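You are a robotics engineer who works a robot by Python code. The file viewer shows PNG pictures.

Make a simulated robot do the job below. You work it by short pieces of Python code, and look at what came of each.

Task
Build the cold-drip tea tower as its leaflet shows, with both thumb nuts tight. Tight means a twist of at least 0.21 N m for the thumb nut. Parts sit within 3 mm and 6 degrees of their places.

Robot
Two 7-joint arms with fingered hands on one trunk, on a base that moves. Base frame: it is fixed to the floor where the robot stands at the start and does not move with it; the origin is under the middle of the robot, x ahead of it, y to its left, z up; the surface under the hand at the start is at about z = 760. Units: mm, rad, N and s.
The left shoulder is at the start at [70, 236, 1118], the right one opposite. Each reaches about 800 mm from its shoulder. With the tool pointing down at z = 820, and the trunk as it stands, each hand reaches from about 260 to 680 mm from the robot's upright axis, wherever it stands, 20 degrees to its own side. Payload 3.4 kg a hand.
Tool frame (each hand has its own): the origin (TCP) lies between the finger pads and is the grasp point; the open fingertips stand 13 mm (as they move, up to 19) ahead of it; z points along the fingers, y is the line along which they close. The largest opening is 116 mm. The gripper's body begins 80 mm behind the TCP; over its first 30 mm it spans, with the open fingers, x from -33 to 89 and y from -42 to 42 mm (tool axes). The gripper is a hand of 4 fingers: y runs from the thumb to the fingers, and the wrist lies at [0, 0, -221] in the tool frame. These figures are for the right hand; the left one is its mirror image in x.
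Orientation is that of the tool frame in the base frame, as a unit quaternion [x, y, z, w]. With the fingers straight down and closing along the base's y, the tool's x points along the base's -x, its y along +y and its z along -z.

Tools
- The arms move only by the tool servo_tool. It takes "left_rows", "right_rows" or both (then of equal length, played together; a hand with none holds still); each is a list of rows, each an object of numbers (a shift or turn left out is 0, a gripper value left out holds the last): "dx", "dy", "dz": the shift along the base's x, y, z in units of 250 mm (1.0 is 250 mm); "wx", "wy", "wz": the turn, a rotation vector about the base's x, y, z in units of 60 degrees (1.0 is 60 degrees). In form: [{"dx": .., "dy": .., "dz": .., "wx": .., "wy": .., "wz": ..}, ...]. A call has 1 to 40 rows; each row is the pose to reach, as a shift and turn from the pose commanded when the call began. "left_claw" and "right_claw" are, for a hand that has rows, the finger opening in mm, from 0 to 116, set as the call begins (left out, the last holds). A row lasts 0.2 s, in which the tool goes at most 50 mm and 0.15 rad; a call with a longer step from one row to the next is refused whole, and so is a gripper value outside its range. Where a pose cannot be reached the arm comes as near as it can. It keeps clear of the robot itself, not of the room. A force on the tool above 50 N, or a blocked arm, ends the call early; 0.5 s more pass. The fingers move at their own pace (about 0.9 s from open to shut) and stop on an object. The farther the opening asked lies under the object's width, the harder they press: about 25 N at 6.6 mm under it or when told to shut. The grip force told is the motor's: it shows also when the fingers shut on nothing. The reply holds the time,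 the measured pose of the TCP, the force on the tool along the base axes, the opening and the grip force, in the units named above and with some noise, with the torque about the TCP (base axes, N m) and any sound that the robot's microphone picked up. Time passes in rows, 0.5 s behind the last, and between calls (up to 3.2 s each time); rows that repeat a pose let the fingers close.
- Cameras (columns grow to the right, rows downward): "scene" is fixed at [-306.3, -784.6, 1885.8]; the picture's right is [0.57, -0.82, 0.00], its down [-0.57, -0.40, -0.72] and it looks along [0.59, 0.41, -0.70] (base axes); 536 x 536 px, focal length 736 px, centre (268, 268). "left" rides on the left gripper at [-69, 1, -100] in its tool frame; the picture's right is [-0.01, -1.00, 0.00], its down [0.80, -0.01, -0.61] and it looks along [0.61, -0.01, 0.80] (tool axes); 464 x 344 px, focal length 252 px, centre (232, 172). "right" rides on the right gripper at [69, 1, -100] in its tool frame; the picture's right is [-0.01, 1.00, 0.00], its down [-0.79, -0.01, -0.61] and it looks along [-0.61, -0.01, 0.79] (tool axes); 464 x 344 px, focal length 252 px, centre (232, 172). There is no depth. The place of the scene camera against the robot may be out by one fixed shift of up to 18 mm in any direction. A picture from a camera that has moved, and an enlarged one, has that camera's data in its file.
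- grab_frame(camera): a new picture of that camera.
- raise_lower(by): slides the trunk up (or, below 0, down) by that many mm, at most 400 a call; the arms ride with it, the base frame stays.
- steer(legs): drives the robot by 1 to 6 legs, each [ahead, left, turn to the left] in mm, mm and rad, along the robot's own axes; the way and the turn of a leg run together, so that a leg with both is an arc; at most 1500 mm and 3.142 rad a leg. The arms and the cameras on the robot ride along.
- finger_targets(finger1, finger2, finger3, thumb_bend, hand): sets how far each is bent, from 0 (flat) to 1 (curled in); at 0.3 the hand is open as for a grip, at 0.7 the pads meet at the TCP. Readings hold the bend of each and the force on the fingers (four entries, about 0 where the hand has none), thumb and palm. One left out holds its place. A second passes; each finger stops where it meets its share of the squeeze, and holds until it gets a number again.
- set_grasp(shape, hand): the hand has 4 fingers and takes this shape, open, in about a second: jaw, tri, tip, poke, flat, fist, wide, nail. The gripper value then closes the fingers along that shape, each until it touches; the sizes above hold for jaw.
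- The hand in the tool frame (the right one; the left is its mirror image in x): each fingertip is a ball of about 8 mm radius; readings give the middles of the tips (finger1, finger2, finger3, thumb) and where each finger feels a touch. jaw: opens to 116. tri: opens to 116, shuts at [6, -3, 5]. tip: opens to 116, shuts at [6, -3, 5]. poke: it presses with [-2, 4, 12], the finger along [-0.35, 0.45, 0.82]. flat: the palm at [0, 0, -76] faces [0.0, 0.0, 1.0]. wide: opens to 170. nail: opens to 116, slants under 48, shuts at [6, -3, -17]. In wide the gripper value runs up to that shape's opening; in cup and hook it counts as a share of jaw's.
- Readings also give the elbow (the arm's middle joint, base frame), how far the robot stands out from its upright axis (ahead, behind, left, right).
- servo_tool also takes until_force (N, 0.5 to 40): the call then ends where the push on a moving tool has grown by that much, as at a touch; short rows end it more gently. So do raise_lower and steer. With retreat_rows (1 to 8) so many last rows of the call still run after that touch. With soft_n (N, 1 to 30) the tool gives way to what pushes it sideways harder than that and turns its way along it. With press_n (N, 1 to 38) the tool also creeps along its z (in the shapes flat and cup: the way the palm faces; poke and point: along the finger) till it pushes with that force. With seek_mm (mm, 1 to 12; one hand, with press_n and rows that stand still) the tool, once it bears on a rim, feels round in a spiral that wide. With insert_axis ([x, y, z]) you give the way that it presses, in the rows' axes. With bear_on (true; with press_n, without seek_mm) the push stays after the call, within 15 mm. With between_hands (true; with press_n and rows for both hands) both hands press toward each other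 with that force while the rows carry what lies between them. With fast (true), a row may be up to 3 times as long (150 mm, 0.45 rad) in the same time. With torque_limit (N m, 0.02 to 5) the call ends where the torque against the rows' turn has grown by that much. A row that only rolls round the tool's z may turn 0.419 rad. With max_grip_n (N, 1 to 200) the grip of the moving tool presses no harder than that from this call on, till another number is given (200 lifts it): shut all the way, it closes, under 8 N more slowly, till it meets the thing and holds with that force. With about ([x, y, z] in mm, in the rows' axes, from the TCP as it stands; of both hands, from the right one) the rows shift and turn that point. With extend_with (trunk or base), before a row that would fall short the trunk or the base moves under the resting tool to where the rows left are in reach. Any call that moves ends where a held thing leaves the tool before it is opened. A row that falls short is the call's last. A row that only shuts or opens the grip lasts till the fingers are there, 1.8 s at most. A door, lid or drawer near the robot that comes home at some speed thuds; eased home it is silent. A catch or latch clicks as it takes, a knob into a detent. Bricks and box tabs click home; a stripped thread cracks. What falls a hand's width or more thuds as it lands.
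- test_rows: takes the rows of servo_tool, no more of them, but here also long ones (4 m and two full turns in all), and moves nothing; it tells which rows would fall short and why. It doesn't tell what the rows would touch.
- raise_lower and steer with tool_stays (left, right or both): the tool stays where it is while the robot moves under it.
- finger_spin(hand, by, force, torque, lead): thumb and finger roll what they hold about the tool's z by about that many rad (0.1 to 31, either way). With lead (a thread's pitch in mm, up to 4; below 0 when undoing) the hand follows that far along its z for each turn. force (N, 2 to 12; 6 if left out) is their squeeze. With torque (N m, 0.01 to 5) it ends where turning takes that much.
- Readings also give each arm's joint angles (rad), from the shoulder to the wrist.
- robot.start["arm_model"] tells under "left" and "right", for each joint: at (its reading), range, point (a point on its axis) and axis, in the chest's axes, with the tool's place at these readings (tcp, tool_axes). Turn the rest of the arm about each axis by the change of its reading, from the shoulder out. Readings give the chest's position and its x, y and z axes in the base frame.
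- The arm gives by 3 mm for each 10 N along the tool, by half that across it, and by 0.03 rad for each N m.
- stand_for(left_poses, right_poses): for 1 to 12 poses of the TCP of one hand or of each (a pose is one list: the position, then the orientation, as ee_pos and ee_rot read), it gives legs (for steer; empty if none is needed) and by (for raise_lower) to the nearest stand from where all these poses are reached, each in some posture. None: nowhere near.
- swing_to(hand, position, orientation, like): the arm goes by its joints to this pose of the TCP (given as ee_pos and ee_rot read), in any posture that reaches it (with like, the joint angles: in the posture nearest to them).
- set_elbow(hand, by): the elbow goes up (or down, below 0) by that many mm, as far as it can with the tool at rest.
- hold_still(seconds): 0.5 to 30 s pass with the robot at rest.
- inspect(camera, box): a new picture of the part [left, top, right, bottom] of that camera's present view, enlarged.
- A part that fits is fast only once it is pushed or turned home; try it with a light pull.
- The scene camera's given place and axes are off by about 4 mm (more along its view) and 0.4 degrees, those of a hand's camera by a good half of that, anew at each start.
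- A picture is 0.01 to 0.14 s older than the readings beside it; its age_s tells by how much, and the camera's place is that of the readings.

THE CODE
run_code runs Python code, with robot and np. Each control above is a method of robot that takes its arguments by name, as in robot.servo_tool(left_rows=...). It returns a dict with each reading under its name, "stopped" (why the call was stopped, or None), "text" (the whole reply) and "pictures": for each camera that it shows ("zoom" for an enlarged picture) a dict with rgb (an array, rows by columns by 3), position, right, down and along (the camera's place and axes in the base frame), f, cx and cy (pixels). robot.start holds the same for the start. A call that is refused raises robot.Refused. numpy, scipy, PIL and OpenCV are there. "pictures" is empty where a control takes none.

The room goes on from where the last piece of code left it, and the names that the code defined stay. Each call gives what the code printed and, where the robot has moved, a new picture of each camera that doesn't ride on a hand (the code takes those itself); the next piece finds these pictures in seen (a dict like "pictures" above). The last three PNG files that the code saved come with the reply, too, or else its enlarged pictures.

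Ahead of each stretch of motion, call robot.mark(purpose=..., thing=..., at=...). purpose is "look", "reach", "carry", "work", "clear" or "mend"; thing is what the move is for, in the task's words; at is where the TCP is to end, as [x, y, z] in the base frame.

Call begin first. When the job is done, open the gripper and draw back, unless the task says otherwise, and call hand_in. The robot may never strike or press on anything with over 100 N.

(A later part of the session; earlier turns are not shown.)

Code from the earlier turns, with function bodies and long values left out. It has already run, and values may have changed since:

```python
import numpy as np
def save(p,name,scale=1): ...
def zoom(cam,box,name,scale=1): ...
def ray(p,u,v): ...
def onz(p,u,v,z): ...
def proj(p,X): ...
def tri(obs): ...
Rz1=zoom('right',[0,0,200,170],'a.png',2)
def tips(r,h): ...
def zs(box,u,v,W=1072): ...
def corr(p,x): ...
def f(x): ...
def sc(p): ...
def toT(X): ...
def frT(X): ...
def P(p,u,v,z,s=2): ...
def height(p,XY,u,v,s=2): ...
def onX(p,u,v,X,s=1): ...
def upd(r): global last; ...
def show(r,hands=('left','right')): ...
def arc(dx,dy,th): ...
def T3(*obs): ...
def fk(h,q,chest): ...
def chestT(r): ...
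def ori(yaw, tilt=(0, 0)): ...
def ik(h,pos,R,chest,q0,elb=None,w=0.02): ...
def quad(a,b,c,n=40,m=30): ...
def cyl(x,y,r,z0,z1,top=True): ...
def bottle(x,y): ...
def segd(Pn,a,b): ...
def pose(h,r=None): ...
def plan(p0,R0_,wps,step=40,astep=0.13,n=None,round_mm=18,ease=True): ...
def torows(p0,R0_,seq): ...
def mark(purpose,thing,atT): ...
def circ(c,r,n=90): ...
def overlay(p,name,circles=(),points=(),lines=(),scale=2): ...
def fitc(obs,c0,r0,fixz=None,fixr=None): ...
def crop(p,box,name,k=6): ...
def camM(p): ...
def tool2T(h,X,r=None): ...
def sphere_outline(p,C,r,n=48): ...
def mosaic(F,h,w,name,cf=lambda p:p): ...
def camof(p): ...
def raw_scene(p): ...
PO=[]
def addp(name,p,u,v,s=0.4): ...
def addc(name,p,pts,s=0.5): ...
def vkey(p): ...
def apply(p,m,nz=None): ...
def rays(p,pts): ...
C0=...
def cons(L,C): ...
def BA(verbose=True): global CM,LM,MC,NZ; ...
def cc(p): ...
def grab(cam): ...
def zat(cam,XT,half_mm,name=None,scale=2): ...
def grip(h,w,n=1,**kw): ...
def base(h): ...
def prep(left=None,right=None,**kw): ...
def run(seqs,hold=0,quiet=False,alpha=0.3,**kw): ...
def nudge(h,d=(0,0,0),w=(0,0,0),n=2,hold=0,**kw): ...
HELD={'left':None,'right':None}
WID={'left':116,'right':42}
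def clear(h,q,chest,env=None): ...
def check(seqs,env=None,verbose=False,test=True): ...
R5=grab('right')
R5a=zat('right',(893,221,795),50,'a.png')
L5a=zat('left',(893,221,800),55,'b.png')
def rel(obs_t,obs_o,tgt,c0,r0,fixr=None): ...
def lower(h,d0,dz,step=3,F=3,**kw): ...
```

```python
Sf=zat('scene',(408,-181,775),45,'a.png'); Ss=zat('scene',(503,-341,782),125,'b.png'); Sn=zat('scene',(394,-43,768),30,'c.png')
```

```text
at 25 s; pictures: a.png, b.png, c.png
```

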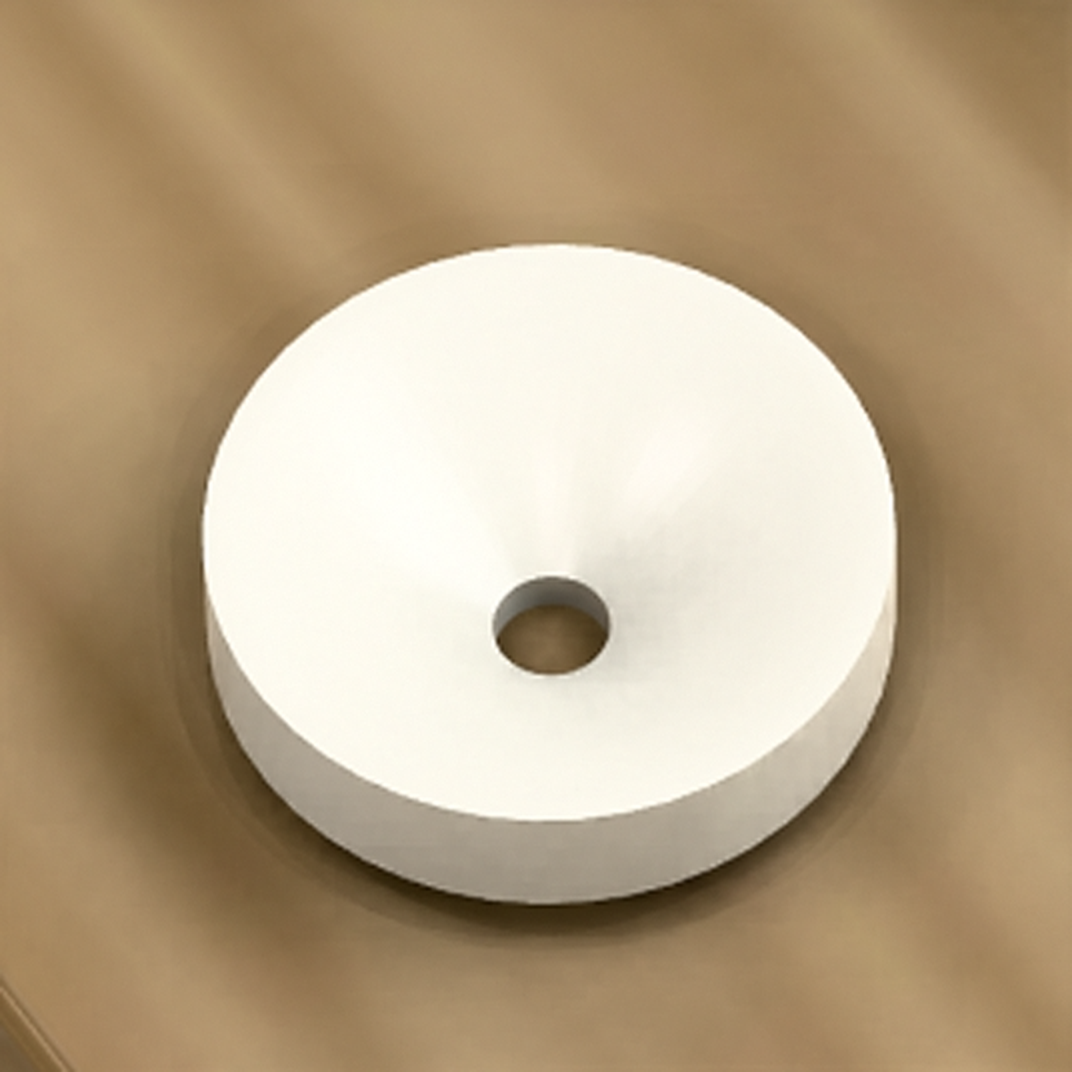

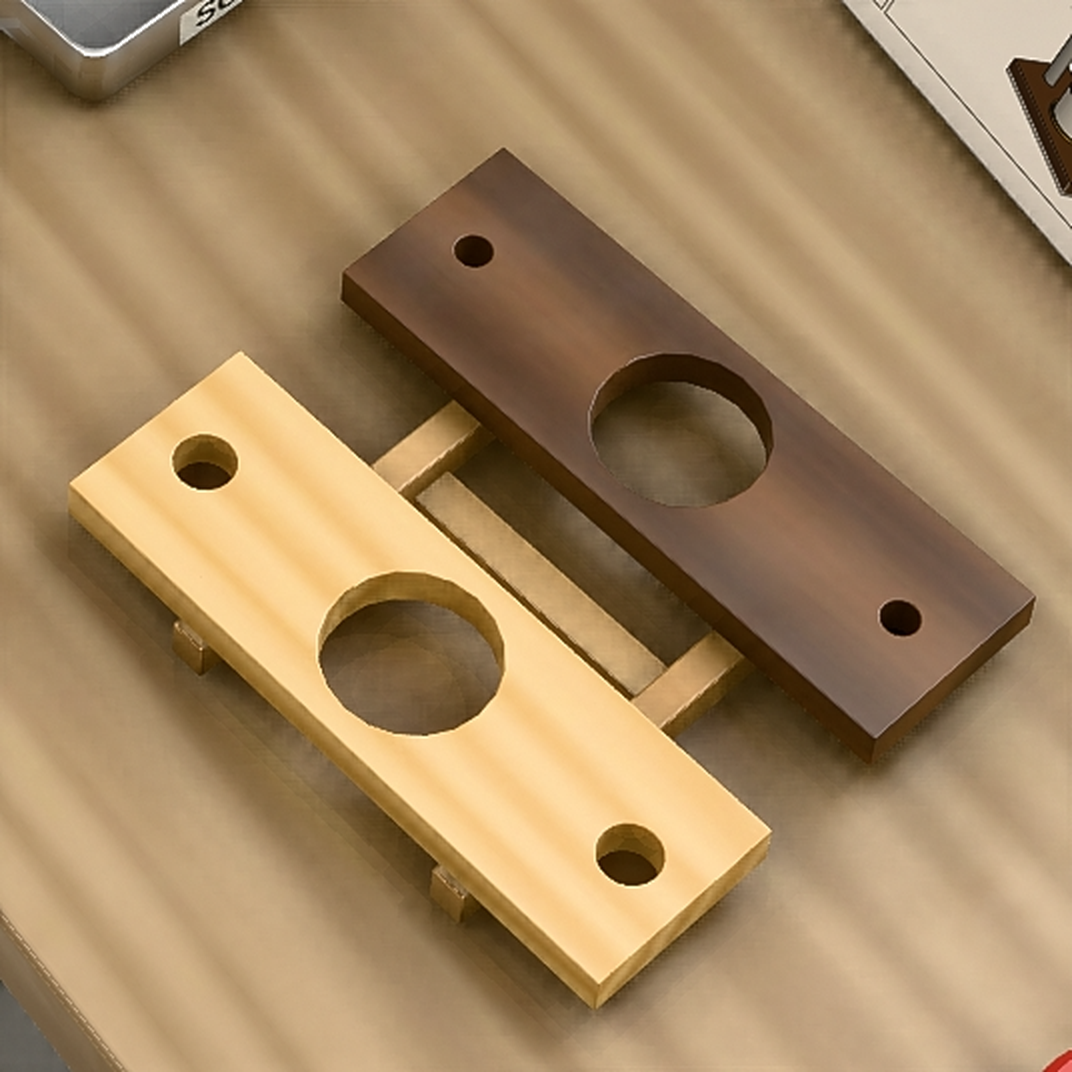

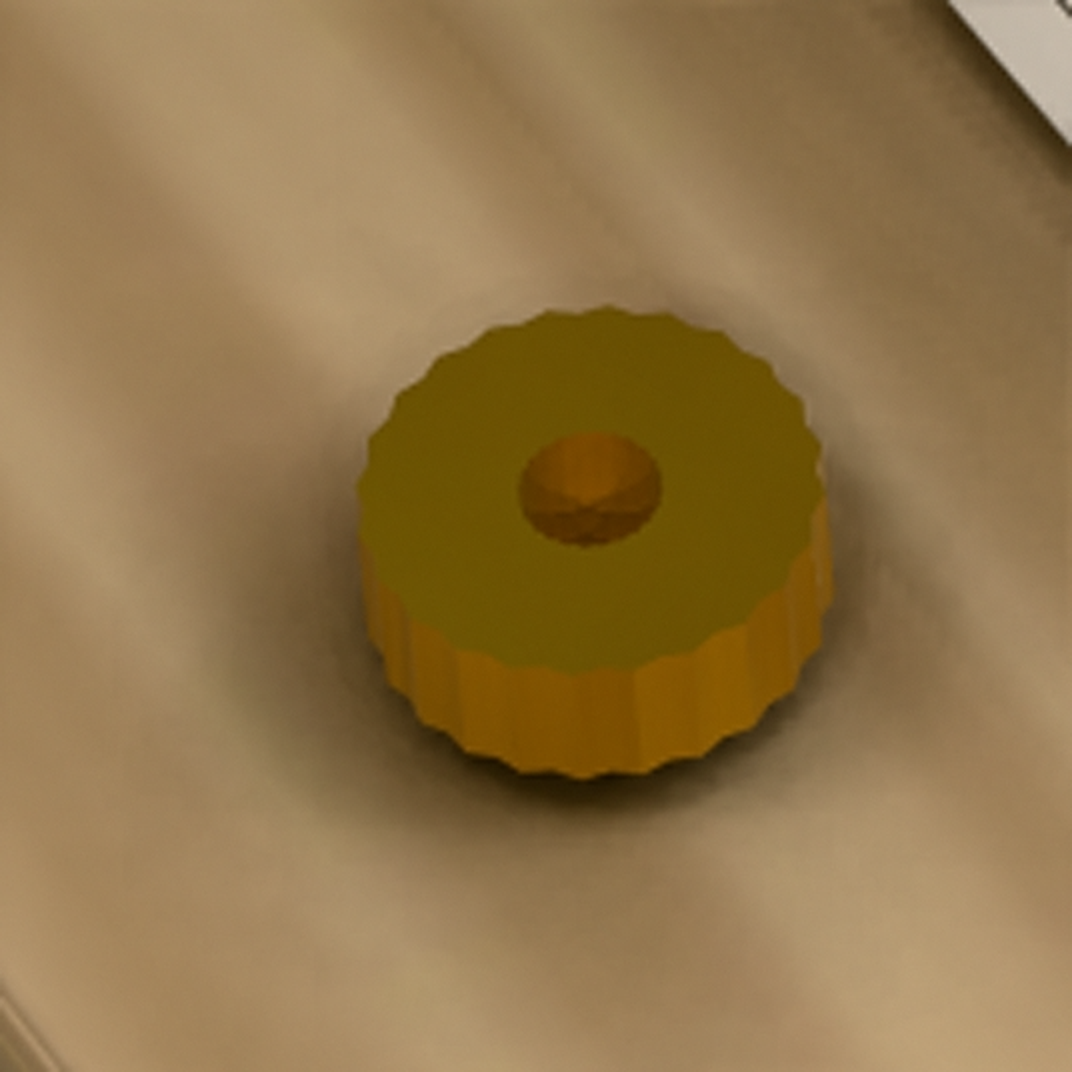

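```python
fs=[(202,535),(550,243),(896,535),(550,821),(300,335),(800,335),(305,738),(795,738)]
fr=[(367,0),(430,105),(505,132),(570,95),(586,30),(385,55)]
xf=fitc([(cc(Sf),fs),(cc(Rz1),fr)],(408,-181,778),28)
print('side bottom',height(cc(Sf),xf[:2]+xf[3]*np.array([-0.54,-0.84]),550,904),'hole',height(cc(Sf),xf[:2],551,625))
xn=fitc([(cc(Sn),[(358,488),(608,306),(823,490),(578,674)])],(394,-43,770),13,fixz=771)
print(height(cc(Sn),xn[:2]+xn[3]*np.array([-0.45,-0.89]),582,778))
for n,uv in dict(l1=(205,462),l2=(630,855),lc=(412,653),la=(240,352),lb=(69,486),lcc=(597,982),ld=(771,833),d1=(474,251),d2=(900,618),da=(504,148),db=(343,273),dc=(875,738),dd=(1035,598)).items(): print(n,P(cc(Ss),*uv,783.5))
for n,uv in dict(r1=(375,465),r2=(400,491),r3=(453,400),r4=(632,702),r5=(660,726),r6=(712,632)).items(): print(n,P(cc(Ss),*uv,772))
print('thick',height(cc(Ss),P(cc(Ss),597,982,783.5),595,1007))
print('bar',P(cc(Ss),449,473,765),P(cc(Ss),416,497,765),P(cc(Ss),668,667,765))
HELD['right']=None; WID['right']=66
p,R=base('right')
sq=prep(right=[((p[0],p[1],1085),None),((740,-10,1085),None),((640,-170,1050),None),((490,-215,915),None),((xf[0],xf[1],835),None)],step=45)
check(sq,verbose=True)
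```

```text
circle [407.85, -181.7, 777.32, 29.23] rms 0.32
side bottom [ 391.3 -205.7  765.6] hole [ 407.7 -181.6  763.4]
circle [396.65, -40.84, 771.0, 14.17] rms 0.02
[388.2 -52.4 761. ]
l1 [ 450.6 -279.6  783.5]
l2 [ 466.2 -414.8  783.5]
lc [ 458.5 -347.3  783.5]
la [ 476.  -259.9  783.5]
lb [ 420.6 -266.6  783.5]
lcc [ 440.6 -434.1  783.5]
ld [ 495.3 -428.6  783.5]
d1 [ 540.  -269.2  783.5]
d2 [ 555.6 -404.2  783.5]
da [ 565.4 -249.6  783.5]
db [ 510.1 -256.1  783.5]
dc [ 530.1 -424.1  783.5]
dd [ 584.5 -418.1  783.5]
r1 [ 487.9 -297.5  772. ]
r2 [ 488.3 -306.5  772. ]
r3 [ 514.5 -293.9  772. ]
r4 [ 496.6 -381.   772. ]
r5 [ 497.9 -389.4  772. ]
r6 [ 523.6 -377.6  772. ]
thick [ 440.8 -434.4  772.7]
bar [ 504.1 -305.9  765. ] [ 493.6 -306.6  765. ] [ 512.6 -375.8  765. ]
0 [894.6 220.8 885. ] [  73.    3.  -89.   54. -104.   80.   87.] [ 689.    3. 1165.] [(15, 'kn-191', 'posts'), (16, 'cam', 'posts'), (16, 'palmB', 'posts')] 0.0
1 [894.6 220.8 928.3] [  77.    5.  -87.   59. -102.   85.   89.] [ 695.   -7. 1183.] [(15, 'kn-191', 'posts'), (16, 'cam', 'posts'), (16, 'palmB', 'posts')] 0.0
2 [894.6 220.8 971.6] [  80.    6.  -85.   62. -100.   89.   90.] [ 699.  -12. 1202.] [(15, 'kn-191', 'posts'), (18, 'kn19-1', 'posts'), (19, 'f-191', 'posts')] 0.0
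3 [ 894.6  220.8 1014.9] [ 84.   7. -82.  63. -98.  94.  91.] [ 701.  -14. 1222.] [(19, 'f-191', 'posts'), (21, 'kn-191', 'posts'), (22, 'f19-1', 'posts')] 0.0
4 [ 894.3  220.3 1057.7] [ 88.   6. -80.  63. -96.  98.  91.] [ 702.  -13. 1242.] [(22, 'f-191', 'posts'), (23, 'f19-1', 'posts'), (25, 'kn-19-1', 'wall')] 0.0
5 [ 884.5  205.6 1083.2] [ 90.  10. -78.  68. -94. 101.  93.] [ 701.  -32. 1251.] [(30, 'f19-1', 'posts'), (34, 'kn-19-1', 'wall'), (38, 'f-19-1', 'wall')] 0.0
6 [ 861.3  171.1 1085. ] [ 89.  20. -77.  81. -93. 102.  96.] [ 694.  -76. 1246.] [(31, 'f-19-1', 'posts'), (33, 'f19-1', 'posts'), (58, 'kn-19-1', 'wall')] 0.0
7 [ 837.2  135.1 1085. ] [ 88.  29. -76.  93. -91. 103.  99.] [ 680. -118. 1242.] [(35, 'f-19-1', 'posts'), (62, 'f19-1', 'posts'), (74, 'kn-19-1', 'posts')] 0.0
8 [ 813.1   99.2 1085. ] [ 86.  38. -75. 102. -90. 103. 100.] [ 661. -156. 1238.] [(66, 'f-19-1', 'posts'), (94, 'kn-19-1', 'posts'), (95, 'f-191', 'posts')] 0.0
9 [ 789.    63.2 1085. ] [ 85.  47. -74. 111. -88. 103.  99.] [ 635. -190. 1237.] [(105, 'f-19-1', 'posts'), (124, 'kn-19-1', 'posts'), (126, 'f-191', 'posts')] 0.0
10 [ 764.9   27.2 1085. ] [ 84.  56. -72. 118. -86. 103.  98.] [ 604. -222. 1237.] [(112, 'f19-1', 'towerleaf'), (124, 'kn19-1', 'towerleaf'), (132, 'f-19-1', 'towerleaf')] 0.0
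11 [ 741.1   -8.8 1083.8] [ 84.  66. -71. 125. -85. 102.  94.] [ 565. -249. 1239.] [(100, 'f19-1', 'towerleaf'), (109, 'f-19-1', 'towerleaf'), (111, 'f191', 'urnleaf')] 0.0
12 [ 718.2  -44.8 1077.4] [ 82.  76. -71. 130. -84. 100.  89.] [ 521. -270. 1243.] [(88, 'f191', 'urnleaf'), (95, 'f-19-1', 'towerleaf'), (101, 'f19-1', 'towerleaf')] 0.0
13 [ 695.7  -80.9 1069.5] [ 81.  87. -71. 133. -83.  98.  82.] [ 471. -282. 1248.] [(66, 'f191', 'urnleaf'), (84, 'f-191', 'urnleaf'), (86, 'kn191', 'urnleaf')] 0.0
14 [ 673.1 -117.  1061.6] [ 81.  97. -73. 136. -83.  95.  74.] [ 421. -286. 1255.] [(63, 'f-191', 'urnleaf'), (63, 'f191', 'urnleaf'), (79, 'kn-191', 'urnleaf')] 0.0
15 [ 650.3 -152.4 1053.1] [ 81. 107. -75. 137. -84.  92.  65.] [ 375. -281. 1262.] [(62, 'f-191', 'urnleaf'), (74, 'kn-191', 'urnleaf'), (81, 'f191', 'urnleaf')] 0.0
16 [ 623.1 -174.5 1034.5] [ 80. 116. -79. 139. -86.  87.  58.] [ 334. -269. 1268.] [(68, 'f-191', 'urnleaf'), (72, 'kn-191', 'urnleaf'), (99, 'f191', 'urnleaf')] 0.0
17 [ 591.8 -184.4 1006.7] [ 78. 125. -86. 143. -90.  81.  54.] [ 299. -253. 1276.] [(74, 'kn-191', 'urnleaf'), (76, 'f-191', 'urnleaf'), (109, 'palmB', 'urnleaf')] 0.0
18 [ 560.4 -193.9  978.4] [ 103.  135. -109.  144. -103.   92.   45.] [ 259. -224. 1196.] [(90, 'f-191', 'urnleaf'), (90, 'kn-191', 'urnleaf'), (109, 'palmB', 'urnleaf')] 2.6
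19 [ 529.  -203.3  950.1] [ 109.  147. -117.  144. -112.   94.   35.] [ 228. -182. 1163.] [(103, 'f-191', 'urnleaf'), (105, 'kn-191', 'urnleaf'), (121, 'palmB', 'urnleaf')] 3.6
20 [ 497.7 -211.2  921.8] [  87.  147. -115.  144. -111.   73.   35.] [ 212. -182. 1243.] [(113, 'f-191', 'urnleaf'), (118, 'kn-191', 'urnleaf'), (133, 'palmB', 'urnleaf')] 0.0
21 [ 467.4 -205.7  893. ] [  77.  147. -120.  143. -115.   59.   35.] [ 214. -181. 1281.] [(113, 'f-191', 'urnleaf'), (121, 'kn-191', 'urnleaf'), (136, 'palmB', 'urnleaf')] 0.0
22 [ 437.6 -193.8  864. ] [  73.  147. -129.  142. -123.   50.   37.] [ 214. -179. 1292.] [(109, 'f-191', 'urnleaf'), (121, 'kn-191', 'urnleaf'), (134, 'f-19-1', 'urnleaf')] 0.0
23 [ 416.8 -185.3  843.7] [  73.  147. -136.  140. -130.   46.   39.] [ 213. -177. 1291.] [(108, 'f-191', 'urnleaf'), (122, 'kn-191', 'urnleaf'), (127, 'f-19-1', 'urnleaf')] 0.0
24 [ 407.8 -181.7  835. ] [  73.  147. -139.  139. -132.   44.   40.] [ 212. -176. 1289.] [(107, 'f-191', 'urnleaf'), (123, 'kn-191', 'urnleaf'), (124, 'f-19-1', 'urnleaf')] 0.0
right 25 rows; min clear [((15, 'kn-191', 'posts'), 0, np.float64(0.0)), ((15, 'kn-191', 'posts'), 1, np.float64(0.0)), ((15, 'kn-191', 'posts'), 2, np.float64(0.0))] max err 3.6 end q [  73.  147. -139.  139. -132.   44.   40.] elbow [ 212. -176. 1289.]
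test: ['right hand would fall short: row 19, 20 (row 19: joint 4 at its end (1 is at the shoulder); short by 11.0 mm and 0.0 rad; another posture of the arm reaches the last pose; with extend_with the robot looks for a place from which the rows are in reach)']
at 25 s; pictures: scene
```

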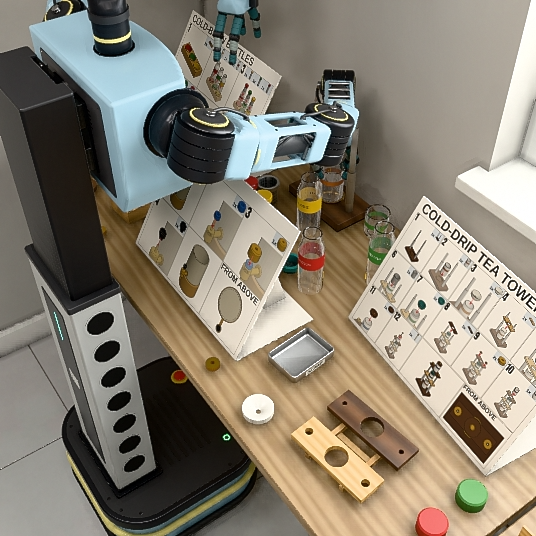

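```python
sq=prep(right=[((p[0],p[1],1085),None),((750,-20,1085),None),((665,-200,1040),None),((535,-270,890),None),((xf[0],xf[1],812),None)],step=46,round_mm=25)
check(sq,verbose=True)
sq2={'right':sq['right']+[(np.array([xf[0],xf[1],z]),sq['right'][-1][1]) for z in (795,776)]}
check(sq2)
```

```text
0 [894.6 220.8 885.7] [  73.    3.  -89.   54. -104.   80.   87.] [ 690.    3. 1165.] [(15, 'kn-191', 'posts'), (16, 'cam', 'posts'), (16, 'palmB', 'posts')] 0.0
1 [894.6 220.8 930.2] [  77.    5.  -87.   59. -102.   85.   89.] [ 695.   -7. 1184.] [(15, 'kn-191', 'posts'), (16, 'cam', 'posts'), (16, 'palmA', 'posts')] 0.0
2 [894.6 220.8 974.7] [  81.    6.  -84.   62. -100.   90.   90.] [ 699.  -12. 1204.] [(15, 'kn-191', 'posts'), (18, 'kn19-1', 'posts'), (19, 'f-191', 'posts')] 0.0
3 [ 894.6  220.8 1019.1] [ 85.   7. -82.  63. -98.  94.  91.] [ 701.  -14. 1224.] [(19, 'f-191', 'posts'), (22, 'f19-1', 'posts'), (23, 'kn-191', 'posts')] 0.0
4 [ 893.2  218.4 1060.9] [ 88.   7. -80.  63. -96.  98.  91.] [ 702.  -15. 1243.] [(23, 'f19-1', 'posts'), (26, 'f-191', 'posts'), (26, 'kn-19-1', 'wall')] 0.0
5 [ 881.5  198.9 1082.6] [ 90.  12. -78.  70. -94. 101.  93.] [ 700.  -40. 1250.] [(28, 'f19-1', 'posts'), (37, 'kn-19-1', 'wall'), (41, 'f-19-1', 'wall')] 0.0
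6 [ 859.8  162.7 1085. ] [ 89.  21. -77.  83. -93. 102.  96.] [ 692.  -84. 1245.] [(30, 'f-19-1', 'posts'), (37, 'f19-1', 'posts'), (59, 'kn-19-1', 'wall')] 0.0
7 [ 836.9  124.6 1085. ] [ 87.  31. -76.  94. -91. 103.  98.] [ 677. -126. 1241.] [(41, 'f-19-1', 'posts'), (70, 'f19-1', 'posts'), (73, 'f-191', 'posts')] 0.0
8 [ 814.    86.5 1085. ] [ 86.  40. -75. 103. -90. 103.  98.] [ 655. -164. 1238.] [(76, 'f-19-1', 'posts'), (97, 'f-191', 'posts'), (102, 'kn-19-1', 'posts')] 0.0
9 [ 791.    48.3 1085. ] [ 85.  49. -74. 111. -88. 103.  97.] [ 627. -199. 1237.] [(117, 'f-19-1', 'posts'), (123, 'f19-1', 'towerleaf'), (127, 'kn-19-1', 'wall')] 0.0
10 [ 768.2   10.1 1084.8] [ 84.  59. -72. 118. -86. 103.  94.] [ 593. -230. 1238.] [(98, 'f19-1', 'towerleaf'), (113, 'kn19-1', 'towerleaf'), (116, 'f-19-1', 'towerleaf')] 0.0
11 [ 746.7  -28.4 1081.6] [ 83.  68. -71. 123. -85. 102.  90.] [ 554. -255. 1240.] [(85, 'f19-1', 'towerleaf'), (90, 'f-19-1', 'towerleaf'), (102, 'kn19-1', 'towerleaf')] 0.0
12 [ 727.6  -67.5 1073.1] [ 82.  78. -72. 127. -85.  99.  84.] [ 509. -273. 1243.] [(75, 'f-19-1', 'towerleaf'), (87, 'f19-1', 'towerleaf'), (91, 'kn-19-1', 'towerleaf')] 0.0
13 [ 709.  -106.7 1063.3] [ 81.  88. -73. 129. -85.  97.  76.] [ 464. -284. 1248.] [(80, 'f-19-1', 'towerleaf'), (83, 'f191', 'urnleaf'), (90, 'kn-19-1', 'towerleaf')] 0.0
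14 [ 690.5 -146.  1053.5] [ 80.  97. -74. 130. -85.  93.  68.] [ 421. -286. 1255.] [(86, 'f-191', 'urnleaf'), (87, 'f-19-1', 'towerleaf'), (90, 'kn-191', 'urnleaf')] 0.0
15 [ 671.2 -183.2 1041.8] [ 79. 106. -77. 129. -86.  90.  59.] [ 383. -282. 1261.] [(94, 'f-191', 'urnleaf'), (94, 'kn-191', 'urnleaf'), (95, 'f-19-1', 'towerleaf')] 0.0
16 [ 647.5 -208.3 1019.4] [ 78. 113. -81. 130. -88.  85.  53.] [ 352. -275. 1267.] [(97, 'kn-191', 'urnleaf'), (101, 'f-191', 'urnleaf'), (104, 'f-19-1', 'towerleaf')] 0.0
17 [ 620.4 -224.   988.5] [ 76. 119. -87. 132. -91.  78.  48.] [ 326. -265. 1274.] [(105, 'kn-191', 'urnleaf'), (109, 'f-191', 'urnleaf'), (112, 'f-19-1', 'towerleaf')] 0.0
18 [ 592.9 -238.8  956.8] [ 74. 123. -94. 132. -95.  71.  44.] [ 307. -256. 1280.] [(120, 'kn-191', 'urnleaf'), (121, 'f-19-1', 'towerleaf'), (124, 'f-191', 'urnleaf')] 0.0
19 [ 565.4 -253.4  925.1] [  72.  126. -100.  130.  -98.   64.   40.] [ 294. -249. 1284.] [(129, 'f-19-1', 'towerleaf'), (133, 'kn-19-1', 'towerleaf'), (135, 'kn-191', 'urnleaf')] 0.0
20 [ 537.  -261.9  895.4] [  70.  128. -107.  129. -102.   57.   37.] [ 286. -243. 1287.] [(140, 'f-19-1', 'towerleaf'), (144, 'kn-19-1', 'towerleaf'), (145, 'kn-191', 'urnleaf')] 0.0
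21 [ 505.7 -249.2  872.2] [  69.  131. -114.  131. -107.   51.   38.] [ 275. -236. 1292.] [(137, 'kn-191', 'urnleaf'), (141, 'f-191', 'urnleaf'), (154, 'palmB', 'urnleaf')] 0.0
22 [ 473.1 -227.   852.1] [  68.  133. -122.  134. -116.   46.   42.] [ 264. -227. 1294.] [(124, 'f-191', 'urnleaf'), (124, 'kn-191', 'urnleaf'), (140, 'palmB', 'urnleaf')] 0.0
23 [ 440.5 -204.4  832. ] [  70.  136. -132.  136. -127.   42.   46.] [ 251. -217. 1291.] [(109, 'f-191', 'urnleaf'), (116, 'kn-191', 'urnleaf'), (130, 'palmB', 'urnleaf')] 0.0
24 [ 417.6 -188.5  818. ] [  72.  138. -139.  136. -134.   40.   48.] [ 239. -208. 1285.] [(102, 'f-191', 'urnleaf'), (113, 'kn-191', 'urnleaf'), (126, 'palmB', 'urnleaf')] 0.0
25 [ 407.8 -181.7  812. ] [  73.  139. -143.  136. -138.   39.   48.] [ 234. -204. 1283.] [(100, 'f-191', 'urnleaf'), (114, 'kn-191', 'urnleaf'), (122, 'f-19-1', 'urnleaf')] 0.0
right 26 rows; min clear [((15, 'kn-191', 'posts'), 0, np.float64(0.0)), ((15, 'kn-191', 'posts'), 1, np.float64(0.0)), ((15, 'kn-191', 'posts'), 2, np.float64(0.0))] max err 0.0 end q [  73.  139. -143.  136. -138.   39.   48.] elbow [ 234. -204. 1283.]
test: ['every row is in reach']
right 28 rows; min clear [((15, 'kn-191', 'posts'), 0, np.float64(0.0)), ((15, 'kn-191', 'posts'), 1, np.float64(0.0)), ((15, 'kn-191', 'posts'), 2, np.float64(0.0))] max err 0.0 end q [  68.  122. -147.  129. -152.   30.   73.] elbow [ 298. -252. 1273.]
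test: ['every row is in reach']
at 25 s; pictures: scene
```

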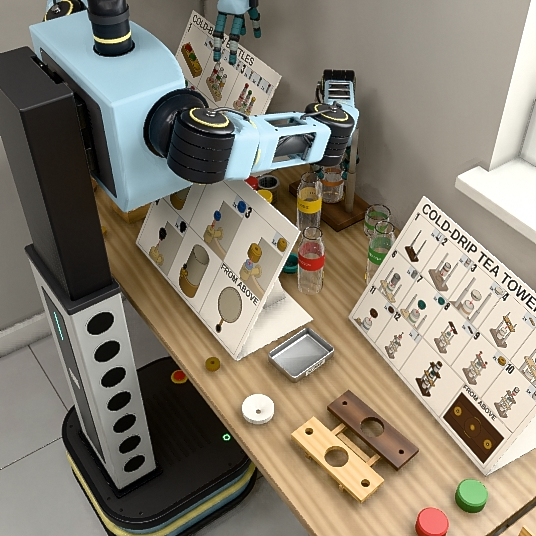

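```python
p,R=base('right')
mark('clear','orange-banded glass',(p[0],p[1],1075))
s=[(p,R),(p,R)]+plan(p,R,[((p[0],p[1],1075),None)],step=45)
r=run({'right':s},right_claw=66)
R7a=zat('right',(893,221,868),45,'a.png'); L7a=zat('left',(893,221,850),60,'b.png'); R7b=zat('right',LM['tipR'],18); R7c=zat('right',LM['tipL'],18)
mark('reach','funnel',(xf[0],xf[1],776.5))
sq=prep(right=[((880,197,1100),None),((750,-20,1090),None),((665,-200,1040),None),((535,-270,890),None),((xf[0],xf[1],812),None)],step=46,round_mm=20)
r=run(sq)
R8=grab('right'); save(R8,'r.png',2)
```

```text
t 28.4 stopped None
right T [ 894.9  220.9 1072.5] yaw 55.0 tilt(mrad) [-2.8  0.4] F [ 0.2  0.7 -0.3] Tq(Nmm) [-12.9   5.9 -10. ] w 65.4 gf 0.1
   elbow [ 698.6  -15.9 1252.5] q(deg) [ 89.8   6.1 -79.6  62.3 -95.2  98.9  91. ] ff [0.0, 0.1, 0.0, 0.1, 0.0, 0.0]
robot T [352.2 221. ] hd 0.06 chest [ 357.   223.9 1246.7]
  >> right joints allow a turn about the tool's z of: [1.396, -4.538]
t 34.1 stopped None
right T [ 407.7 -182.8  810.6] yaw 55.0 tilt(mrad) [-2.8  0.4] F [ 0.1  0.4 -0.4] Tq(Nmm) [ 2.4 22.2 20. ] w 65.4 gf 0.2
   elbow [ 263.1 -228.4 1298.3] q(deg) [  64.2  132.  -139.2  136.  -142.    33.9   59.8] ff [0.1, 0.0, 0.1, 0.0, 0.0, 0.1]
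robot T [352.3 221.1] hd 0.06 chest [ 355.3  221.8 1242.4]
  >> right joints allow a turn about the tool's z of: [2.269, -4.712]
at 34 s; pictures: scene, a.png, b.png, r.png
```

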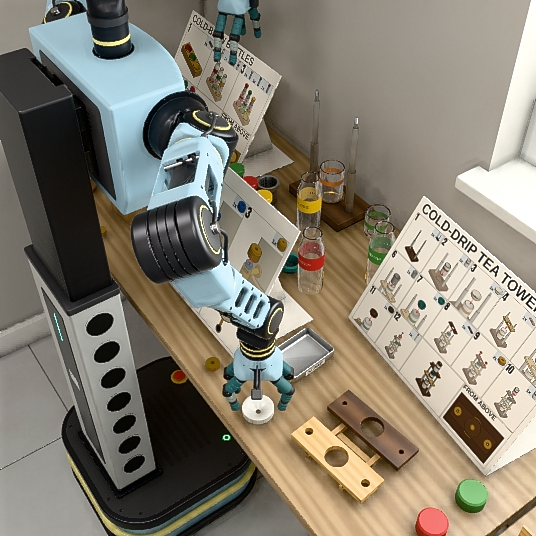

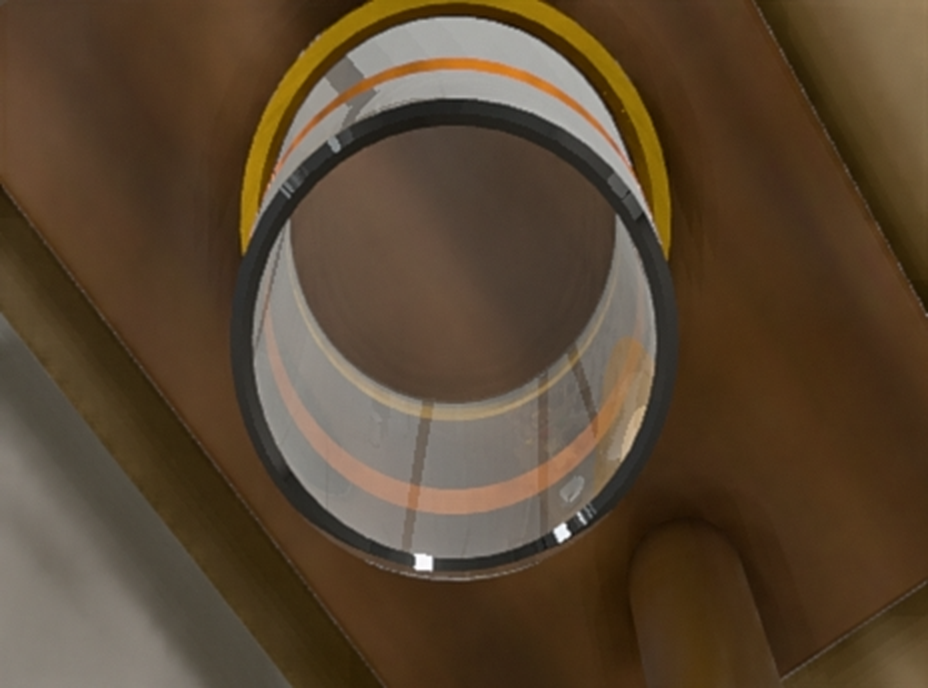

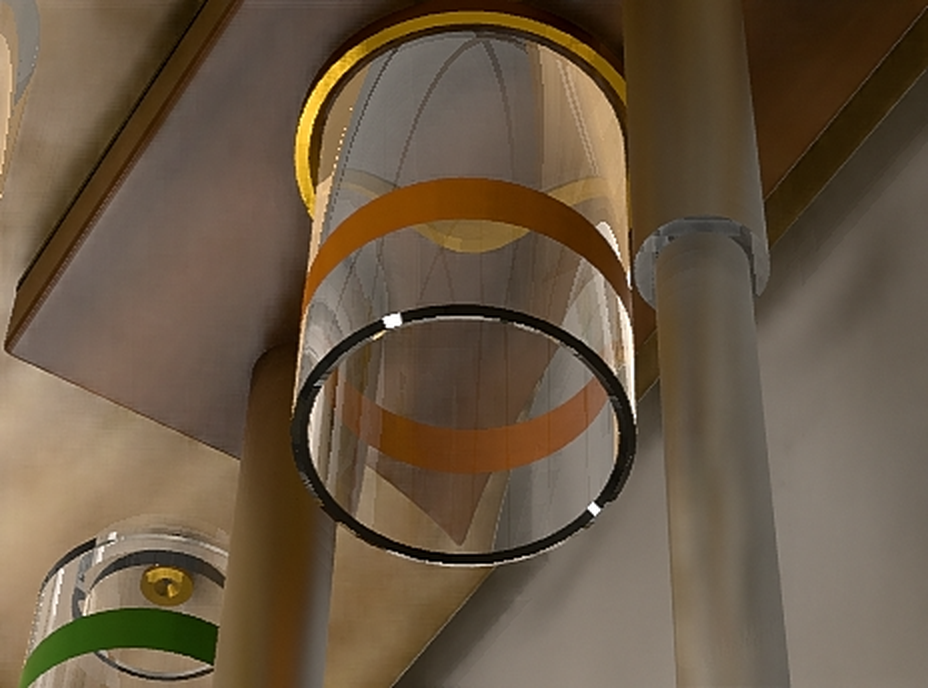

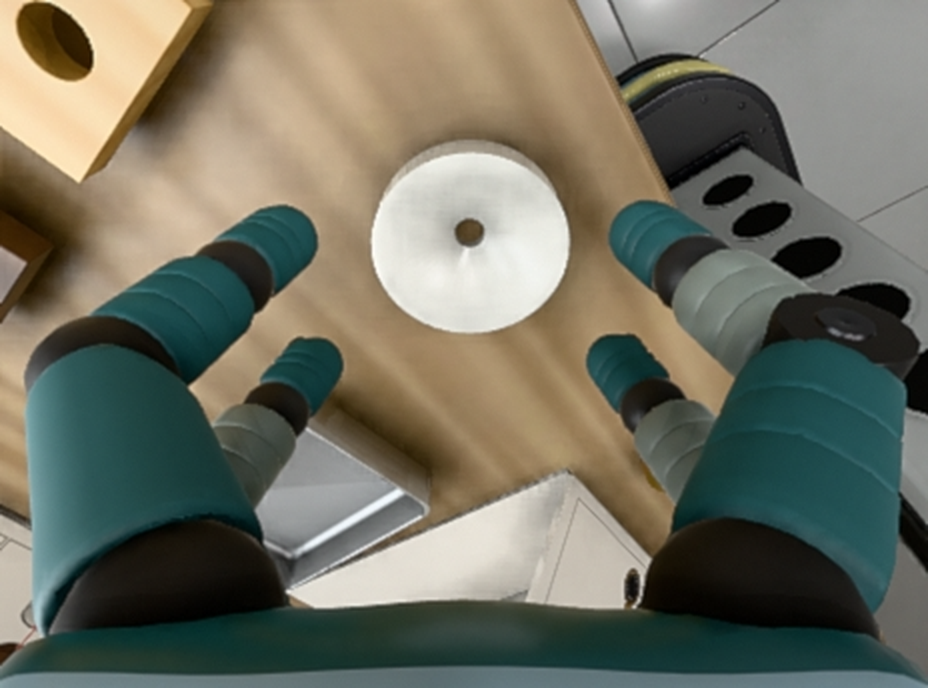

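```python
R8a=zat('right',(408,-182,775),40,'a.png'); Sg=zat('scene',(408,-182,800),70,'b.png')
R8b=zat('right',(460,-275,783),40,'c.png')
```

```text
at 34 s; pictures: a.png, b.png, c.png
```

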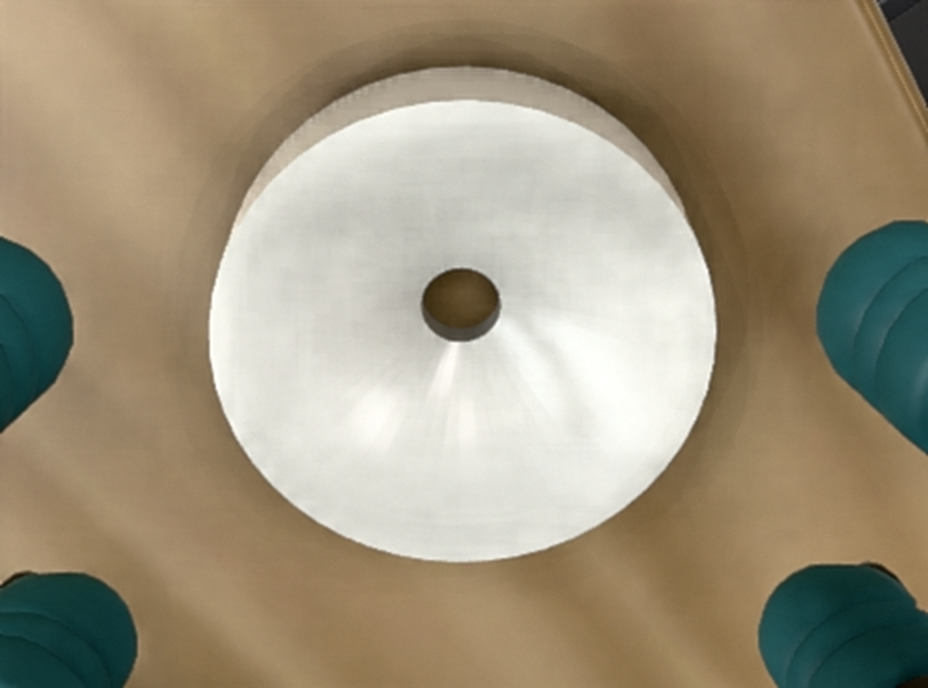

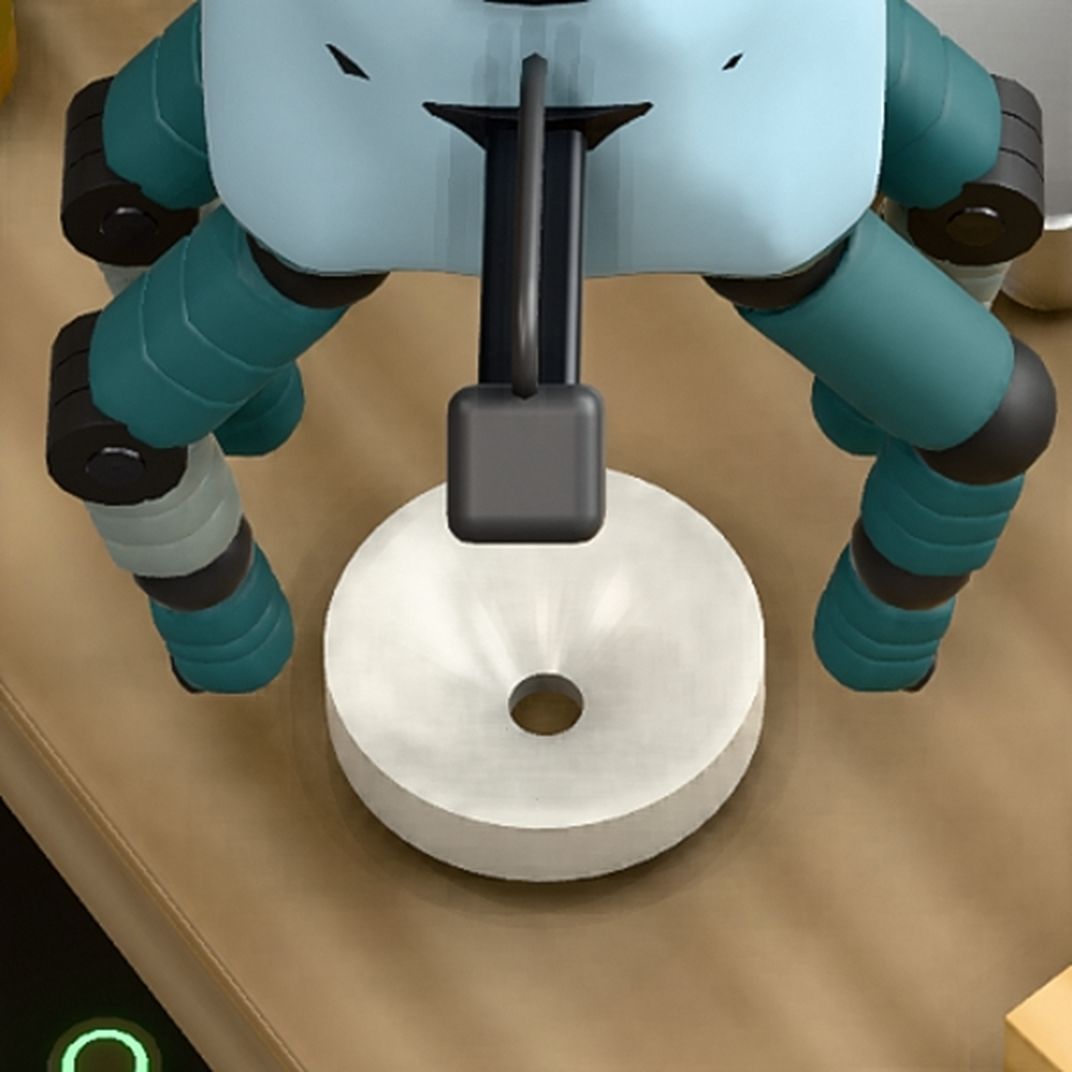

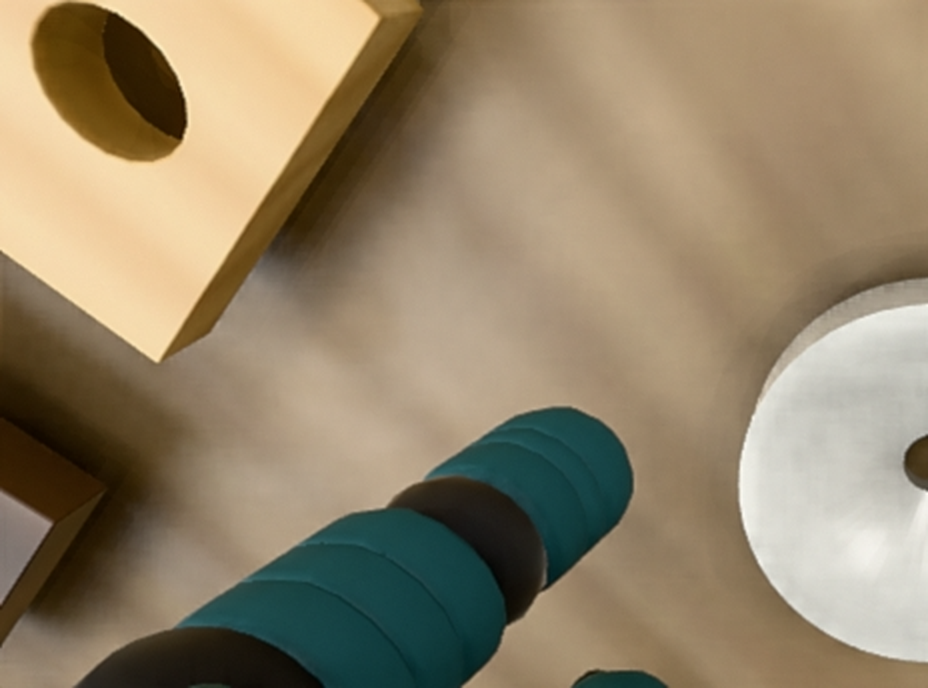

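```python
f8=[(209,335),(465,100),(717,335),(465,562),(285,172),(645,172),(285,497),(640,497)]
x=fitc([(cc(R8a),f8)],(408,-181,778),29,fixr=29.2)
x2=fitc([(cc(R8a),f8),(cc(Sf),fs),(cc(Rz1),fr)],(408,-181,778),29)
x3=fitc([(cc(R8a),f8)],(408,-181,778),29,fixz=777.3)
print('hole',P(cc(R8a),461,304,763.5))
print('lightcorner',T3((cc(R8b),159,362),(cc(Ss),240,352)),'lb',T3((cc(R8b),381,15),(cc(Ss),69,486)),'db',T3((cc(R8b),55,523),(cc(Ss),343,273)))
print(pose('right')[0],toT(R8a['position']),base('right')[0])
```

```text
circle [408.85, -181.14, 776.28, 29.2] rms 0.10
circle [408.21, -181.6, 777.16, 29.11] rms 0.36
circle [408.56, -181.57, 777.3, 28.98] rms 0.10
hole [ 408.4 -182.   763.5]
lightcorner (array([ 476.3, -259.6,  783.3]), array([0.3, 0.3])) lb (array([ 421.4, -266.1,  782.7]), array([0.4, 0.4])) db (array([ 510.5, -255.7,  783.5]), array([0.5, 0.5]))
[ 407.7 -182.8  810.6] [ 369.6 -238.6  909.7] [ 407.8 -182.   811.6]
at 34 s; pictures: none, as the robot has not moved
```

```python
r=run(prep(right=[((408.4,-181.4,776.8),ori(55))],step=20))
r=grip('right',0,max_grip_n=10)
zat('right',(408,-182,775),50,'a.png'); zat('scene',(408,-182,780),50,'b.png');
```

```text
t 35.4 stopped None
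right T [ 407.2 -180.9  776.4] yaw 55.0 tilt(mrad) [-1.2  1.6] F [-0.  -0.2  0.5] Tq(Nmm) [  7.  -18.7  30. ] w 65.4 gf 0.1
   elbow [ 295.4 -252.4 1274.3] q(deg) [  67.   121.6 -146.3  129.7 -152.5   30.4   74.5] ff [0.1, 0.0, 0.0, 0.1, 0.0, 0.0]
robot T [352.3 221.1] hd 0.06 chest [ 353.8  220.9 1244.1]
  >> right joints allow a turn about the tool's z of: [1.745, -4.538]
t 37.0 stopped None
right T [ 407.6 -181.1  776.2] yaw 54.7 tilt(mrad) [0. 0.] F [-0.3 -0.5  0.1] Tq(Nmm) [-23.3  34.    0. ] w 42.8 gf 10.2
   elbow [ 295.5 -254.7 1272.8] q(deg) [  67.1  121.5 -146.2  129.7 -152.4   30.4   74.5] ff [8.5, 7.9, 7.4, 0.0, 9.1, 0.0]
robot T [352.3 221.1] hd 0.06 chest [ 354.   220.7 1244.1]
  >> right joints allow a turn about the tool's z of: [1.745, -4.538]
   tips [[18.8, 30.4, 4.4], [-19.8, 28.8, 4.9], [-18.2, -28.1, 4.5], [19.4, -28.4, 3.9]] [0.55, 0.55, 0.57, 0.55]
at 37 s; pictures: scene, a.png, b.png
```

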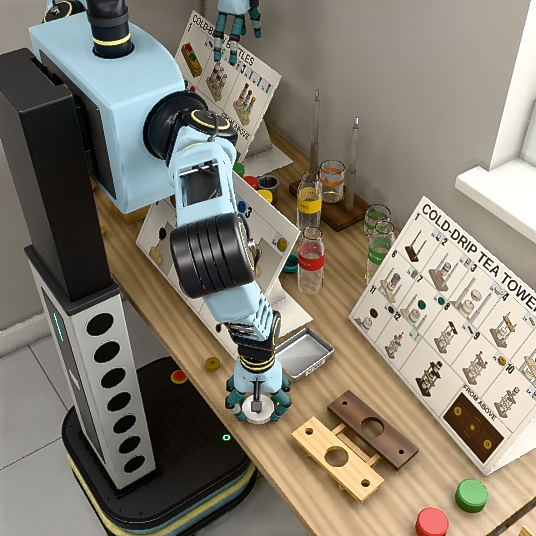

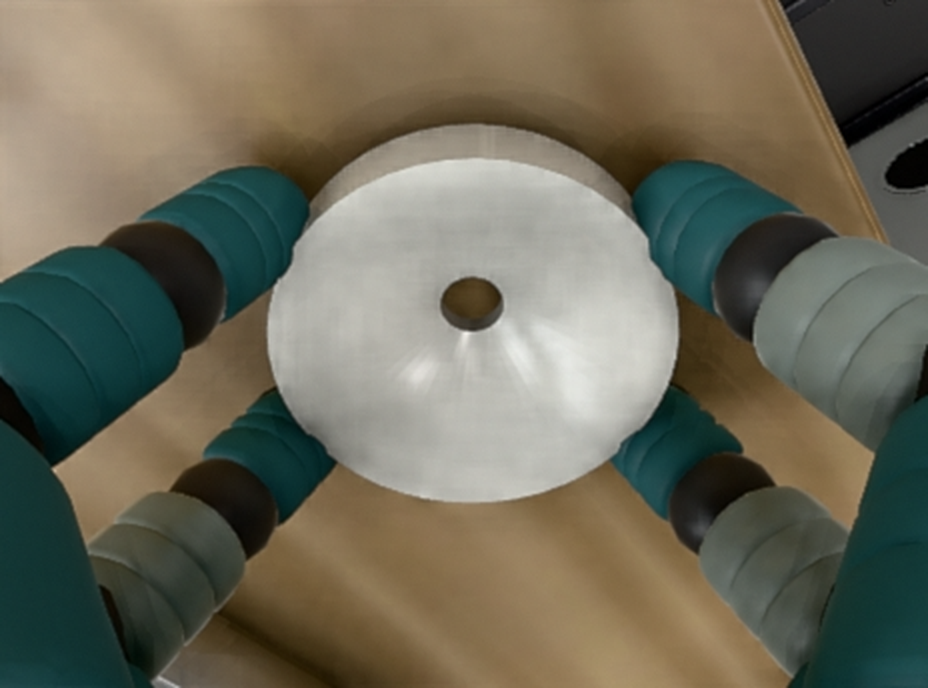

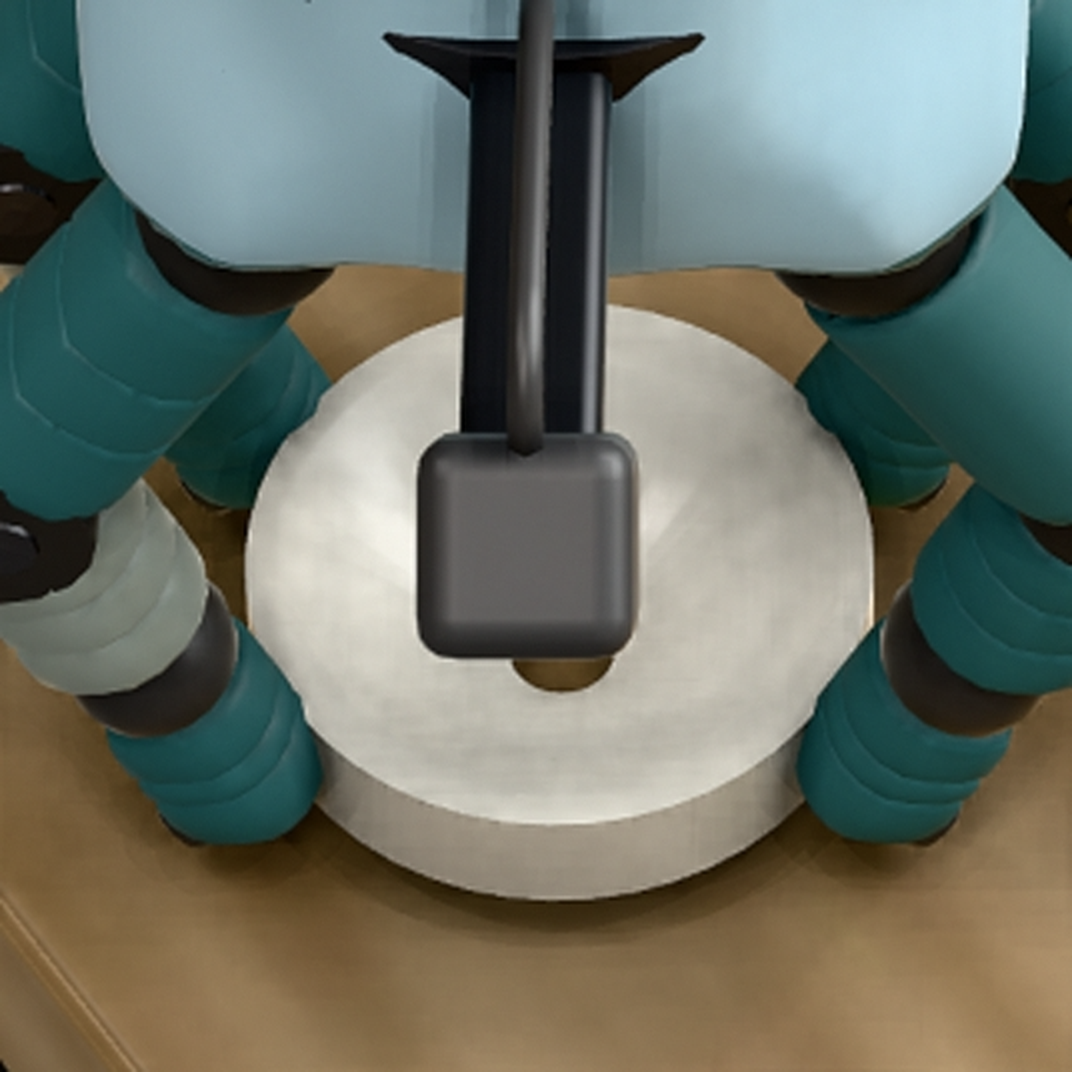

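```python
o7=[(230,340),(455,98),(678,340),(455,580),(295,168),(615,170),(290,505),(620,505)]
l7=[(290,432),(462,303),(637,432),(465,567),(340,340),(590,340),(340,530),(590,528)]
C0['orim2']=(893,221,870,28.8); addc('orim2',R7a,o7); addc('orim2',L7a,l7)
addc('ring',R7a,[(239,230),(671,230),(290,65),(610,52)]); addc('ring',L7a,[(294,150),(465,10),(350,52),(590,47),(308,215)])
addp('sh3',R8b,159,362); addp('sh4',R8b,55,523)
PO[:]=[o for o in PO if not(o[0]=='sh4' and o[1]['cam']=='right' and o[1]['f']==Rz1['f'])]
BA(False); print(CM['orim2'],CM['ring'],LM['tipR'],LM['tipL'])
WID['right']=43
p,R=base('right'); c=CM['orim2']
sq=prep(right=[((p[0]+3,p[1]-2,822),None),((535,-270,895),None),((665,-200,1040),None),((750,-20,1090),None),((c[0],c[1],1115),None),((c[0],c[1],900),None)],step=44,round_mm=20)
check(sq)
mark('carry','funnel',(c[0],c[1],882))
r=run(sq)
R9a=zat('right',(893,221,880),50,'a.png'); L9a=zat('left',(893,221,880),50,'b.png'); S9=zat('scene',(893,221,880),60,'c.png')
```

```text
cost 48.05465134632513 408 r [8.]
scene [ -6.2  -2.4 -14.9   3.9  -2.3   6.2]
left [ 2.4 -2.2  3.   1.7 -0.1 -1.3]
right [-0.4  1.  -1.7  0.2  1.2  0.1]
big: [('tipR', 'right', [0.5, 1.4]), ('blk', 'right', [0.3, -1.6]), ('ndl', 'right', [-0.0, 1.4])]
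[893.5 220.5 871.4  29.2] [893.2 220.9 791.3  34.2] [ 893.6  152.9 1041.4] [ 892.5  288.6 1041.4]
right 28 rows; min clear [((16, 'kn-191', 'posts'), 24, np.float64(0.0)), ((16, 'kn-191', 'posts'), 25, np.float64(0.0)), ((16, 'kn-191', 'posts'), 26, np.float64(0.0))] max err 0.0 end q [  71.    3.  -81.   55. -110.   85.   86.] elbow [ 684.    2. 1157.]
test: ['every row is in reach']
t 44.2 stopped None
right T [892.8 219.7 902.2] yaw 55.1 tilt(mrad) [3.2 2.4] F [ 0.1 -0.8 -1.2] Tq(Nmm) [-11.8 -25.7 -10. ] w 41.5 gf 10.3
   elbow [ 688.8   -7.5 1179.6] q(deg) [  75.     4.5  -90.2   56.9 -102.1   80.4   88.6] ff [9.6, 9.0, 9.8, 0.0, 9.6, 0.1]
robot T [352.3 221.1] hd 0.06 chest [ 356.1  224.9 1250.8]
  >> right joints allow a turn about the tool's z of: [1.396, -4.538]
at 44 s; pictures: scene, a.png, b.png, c.png
```

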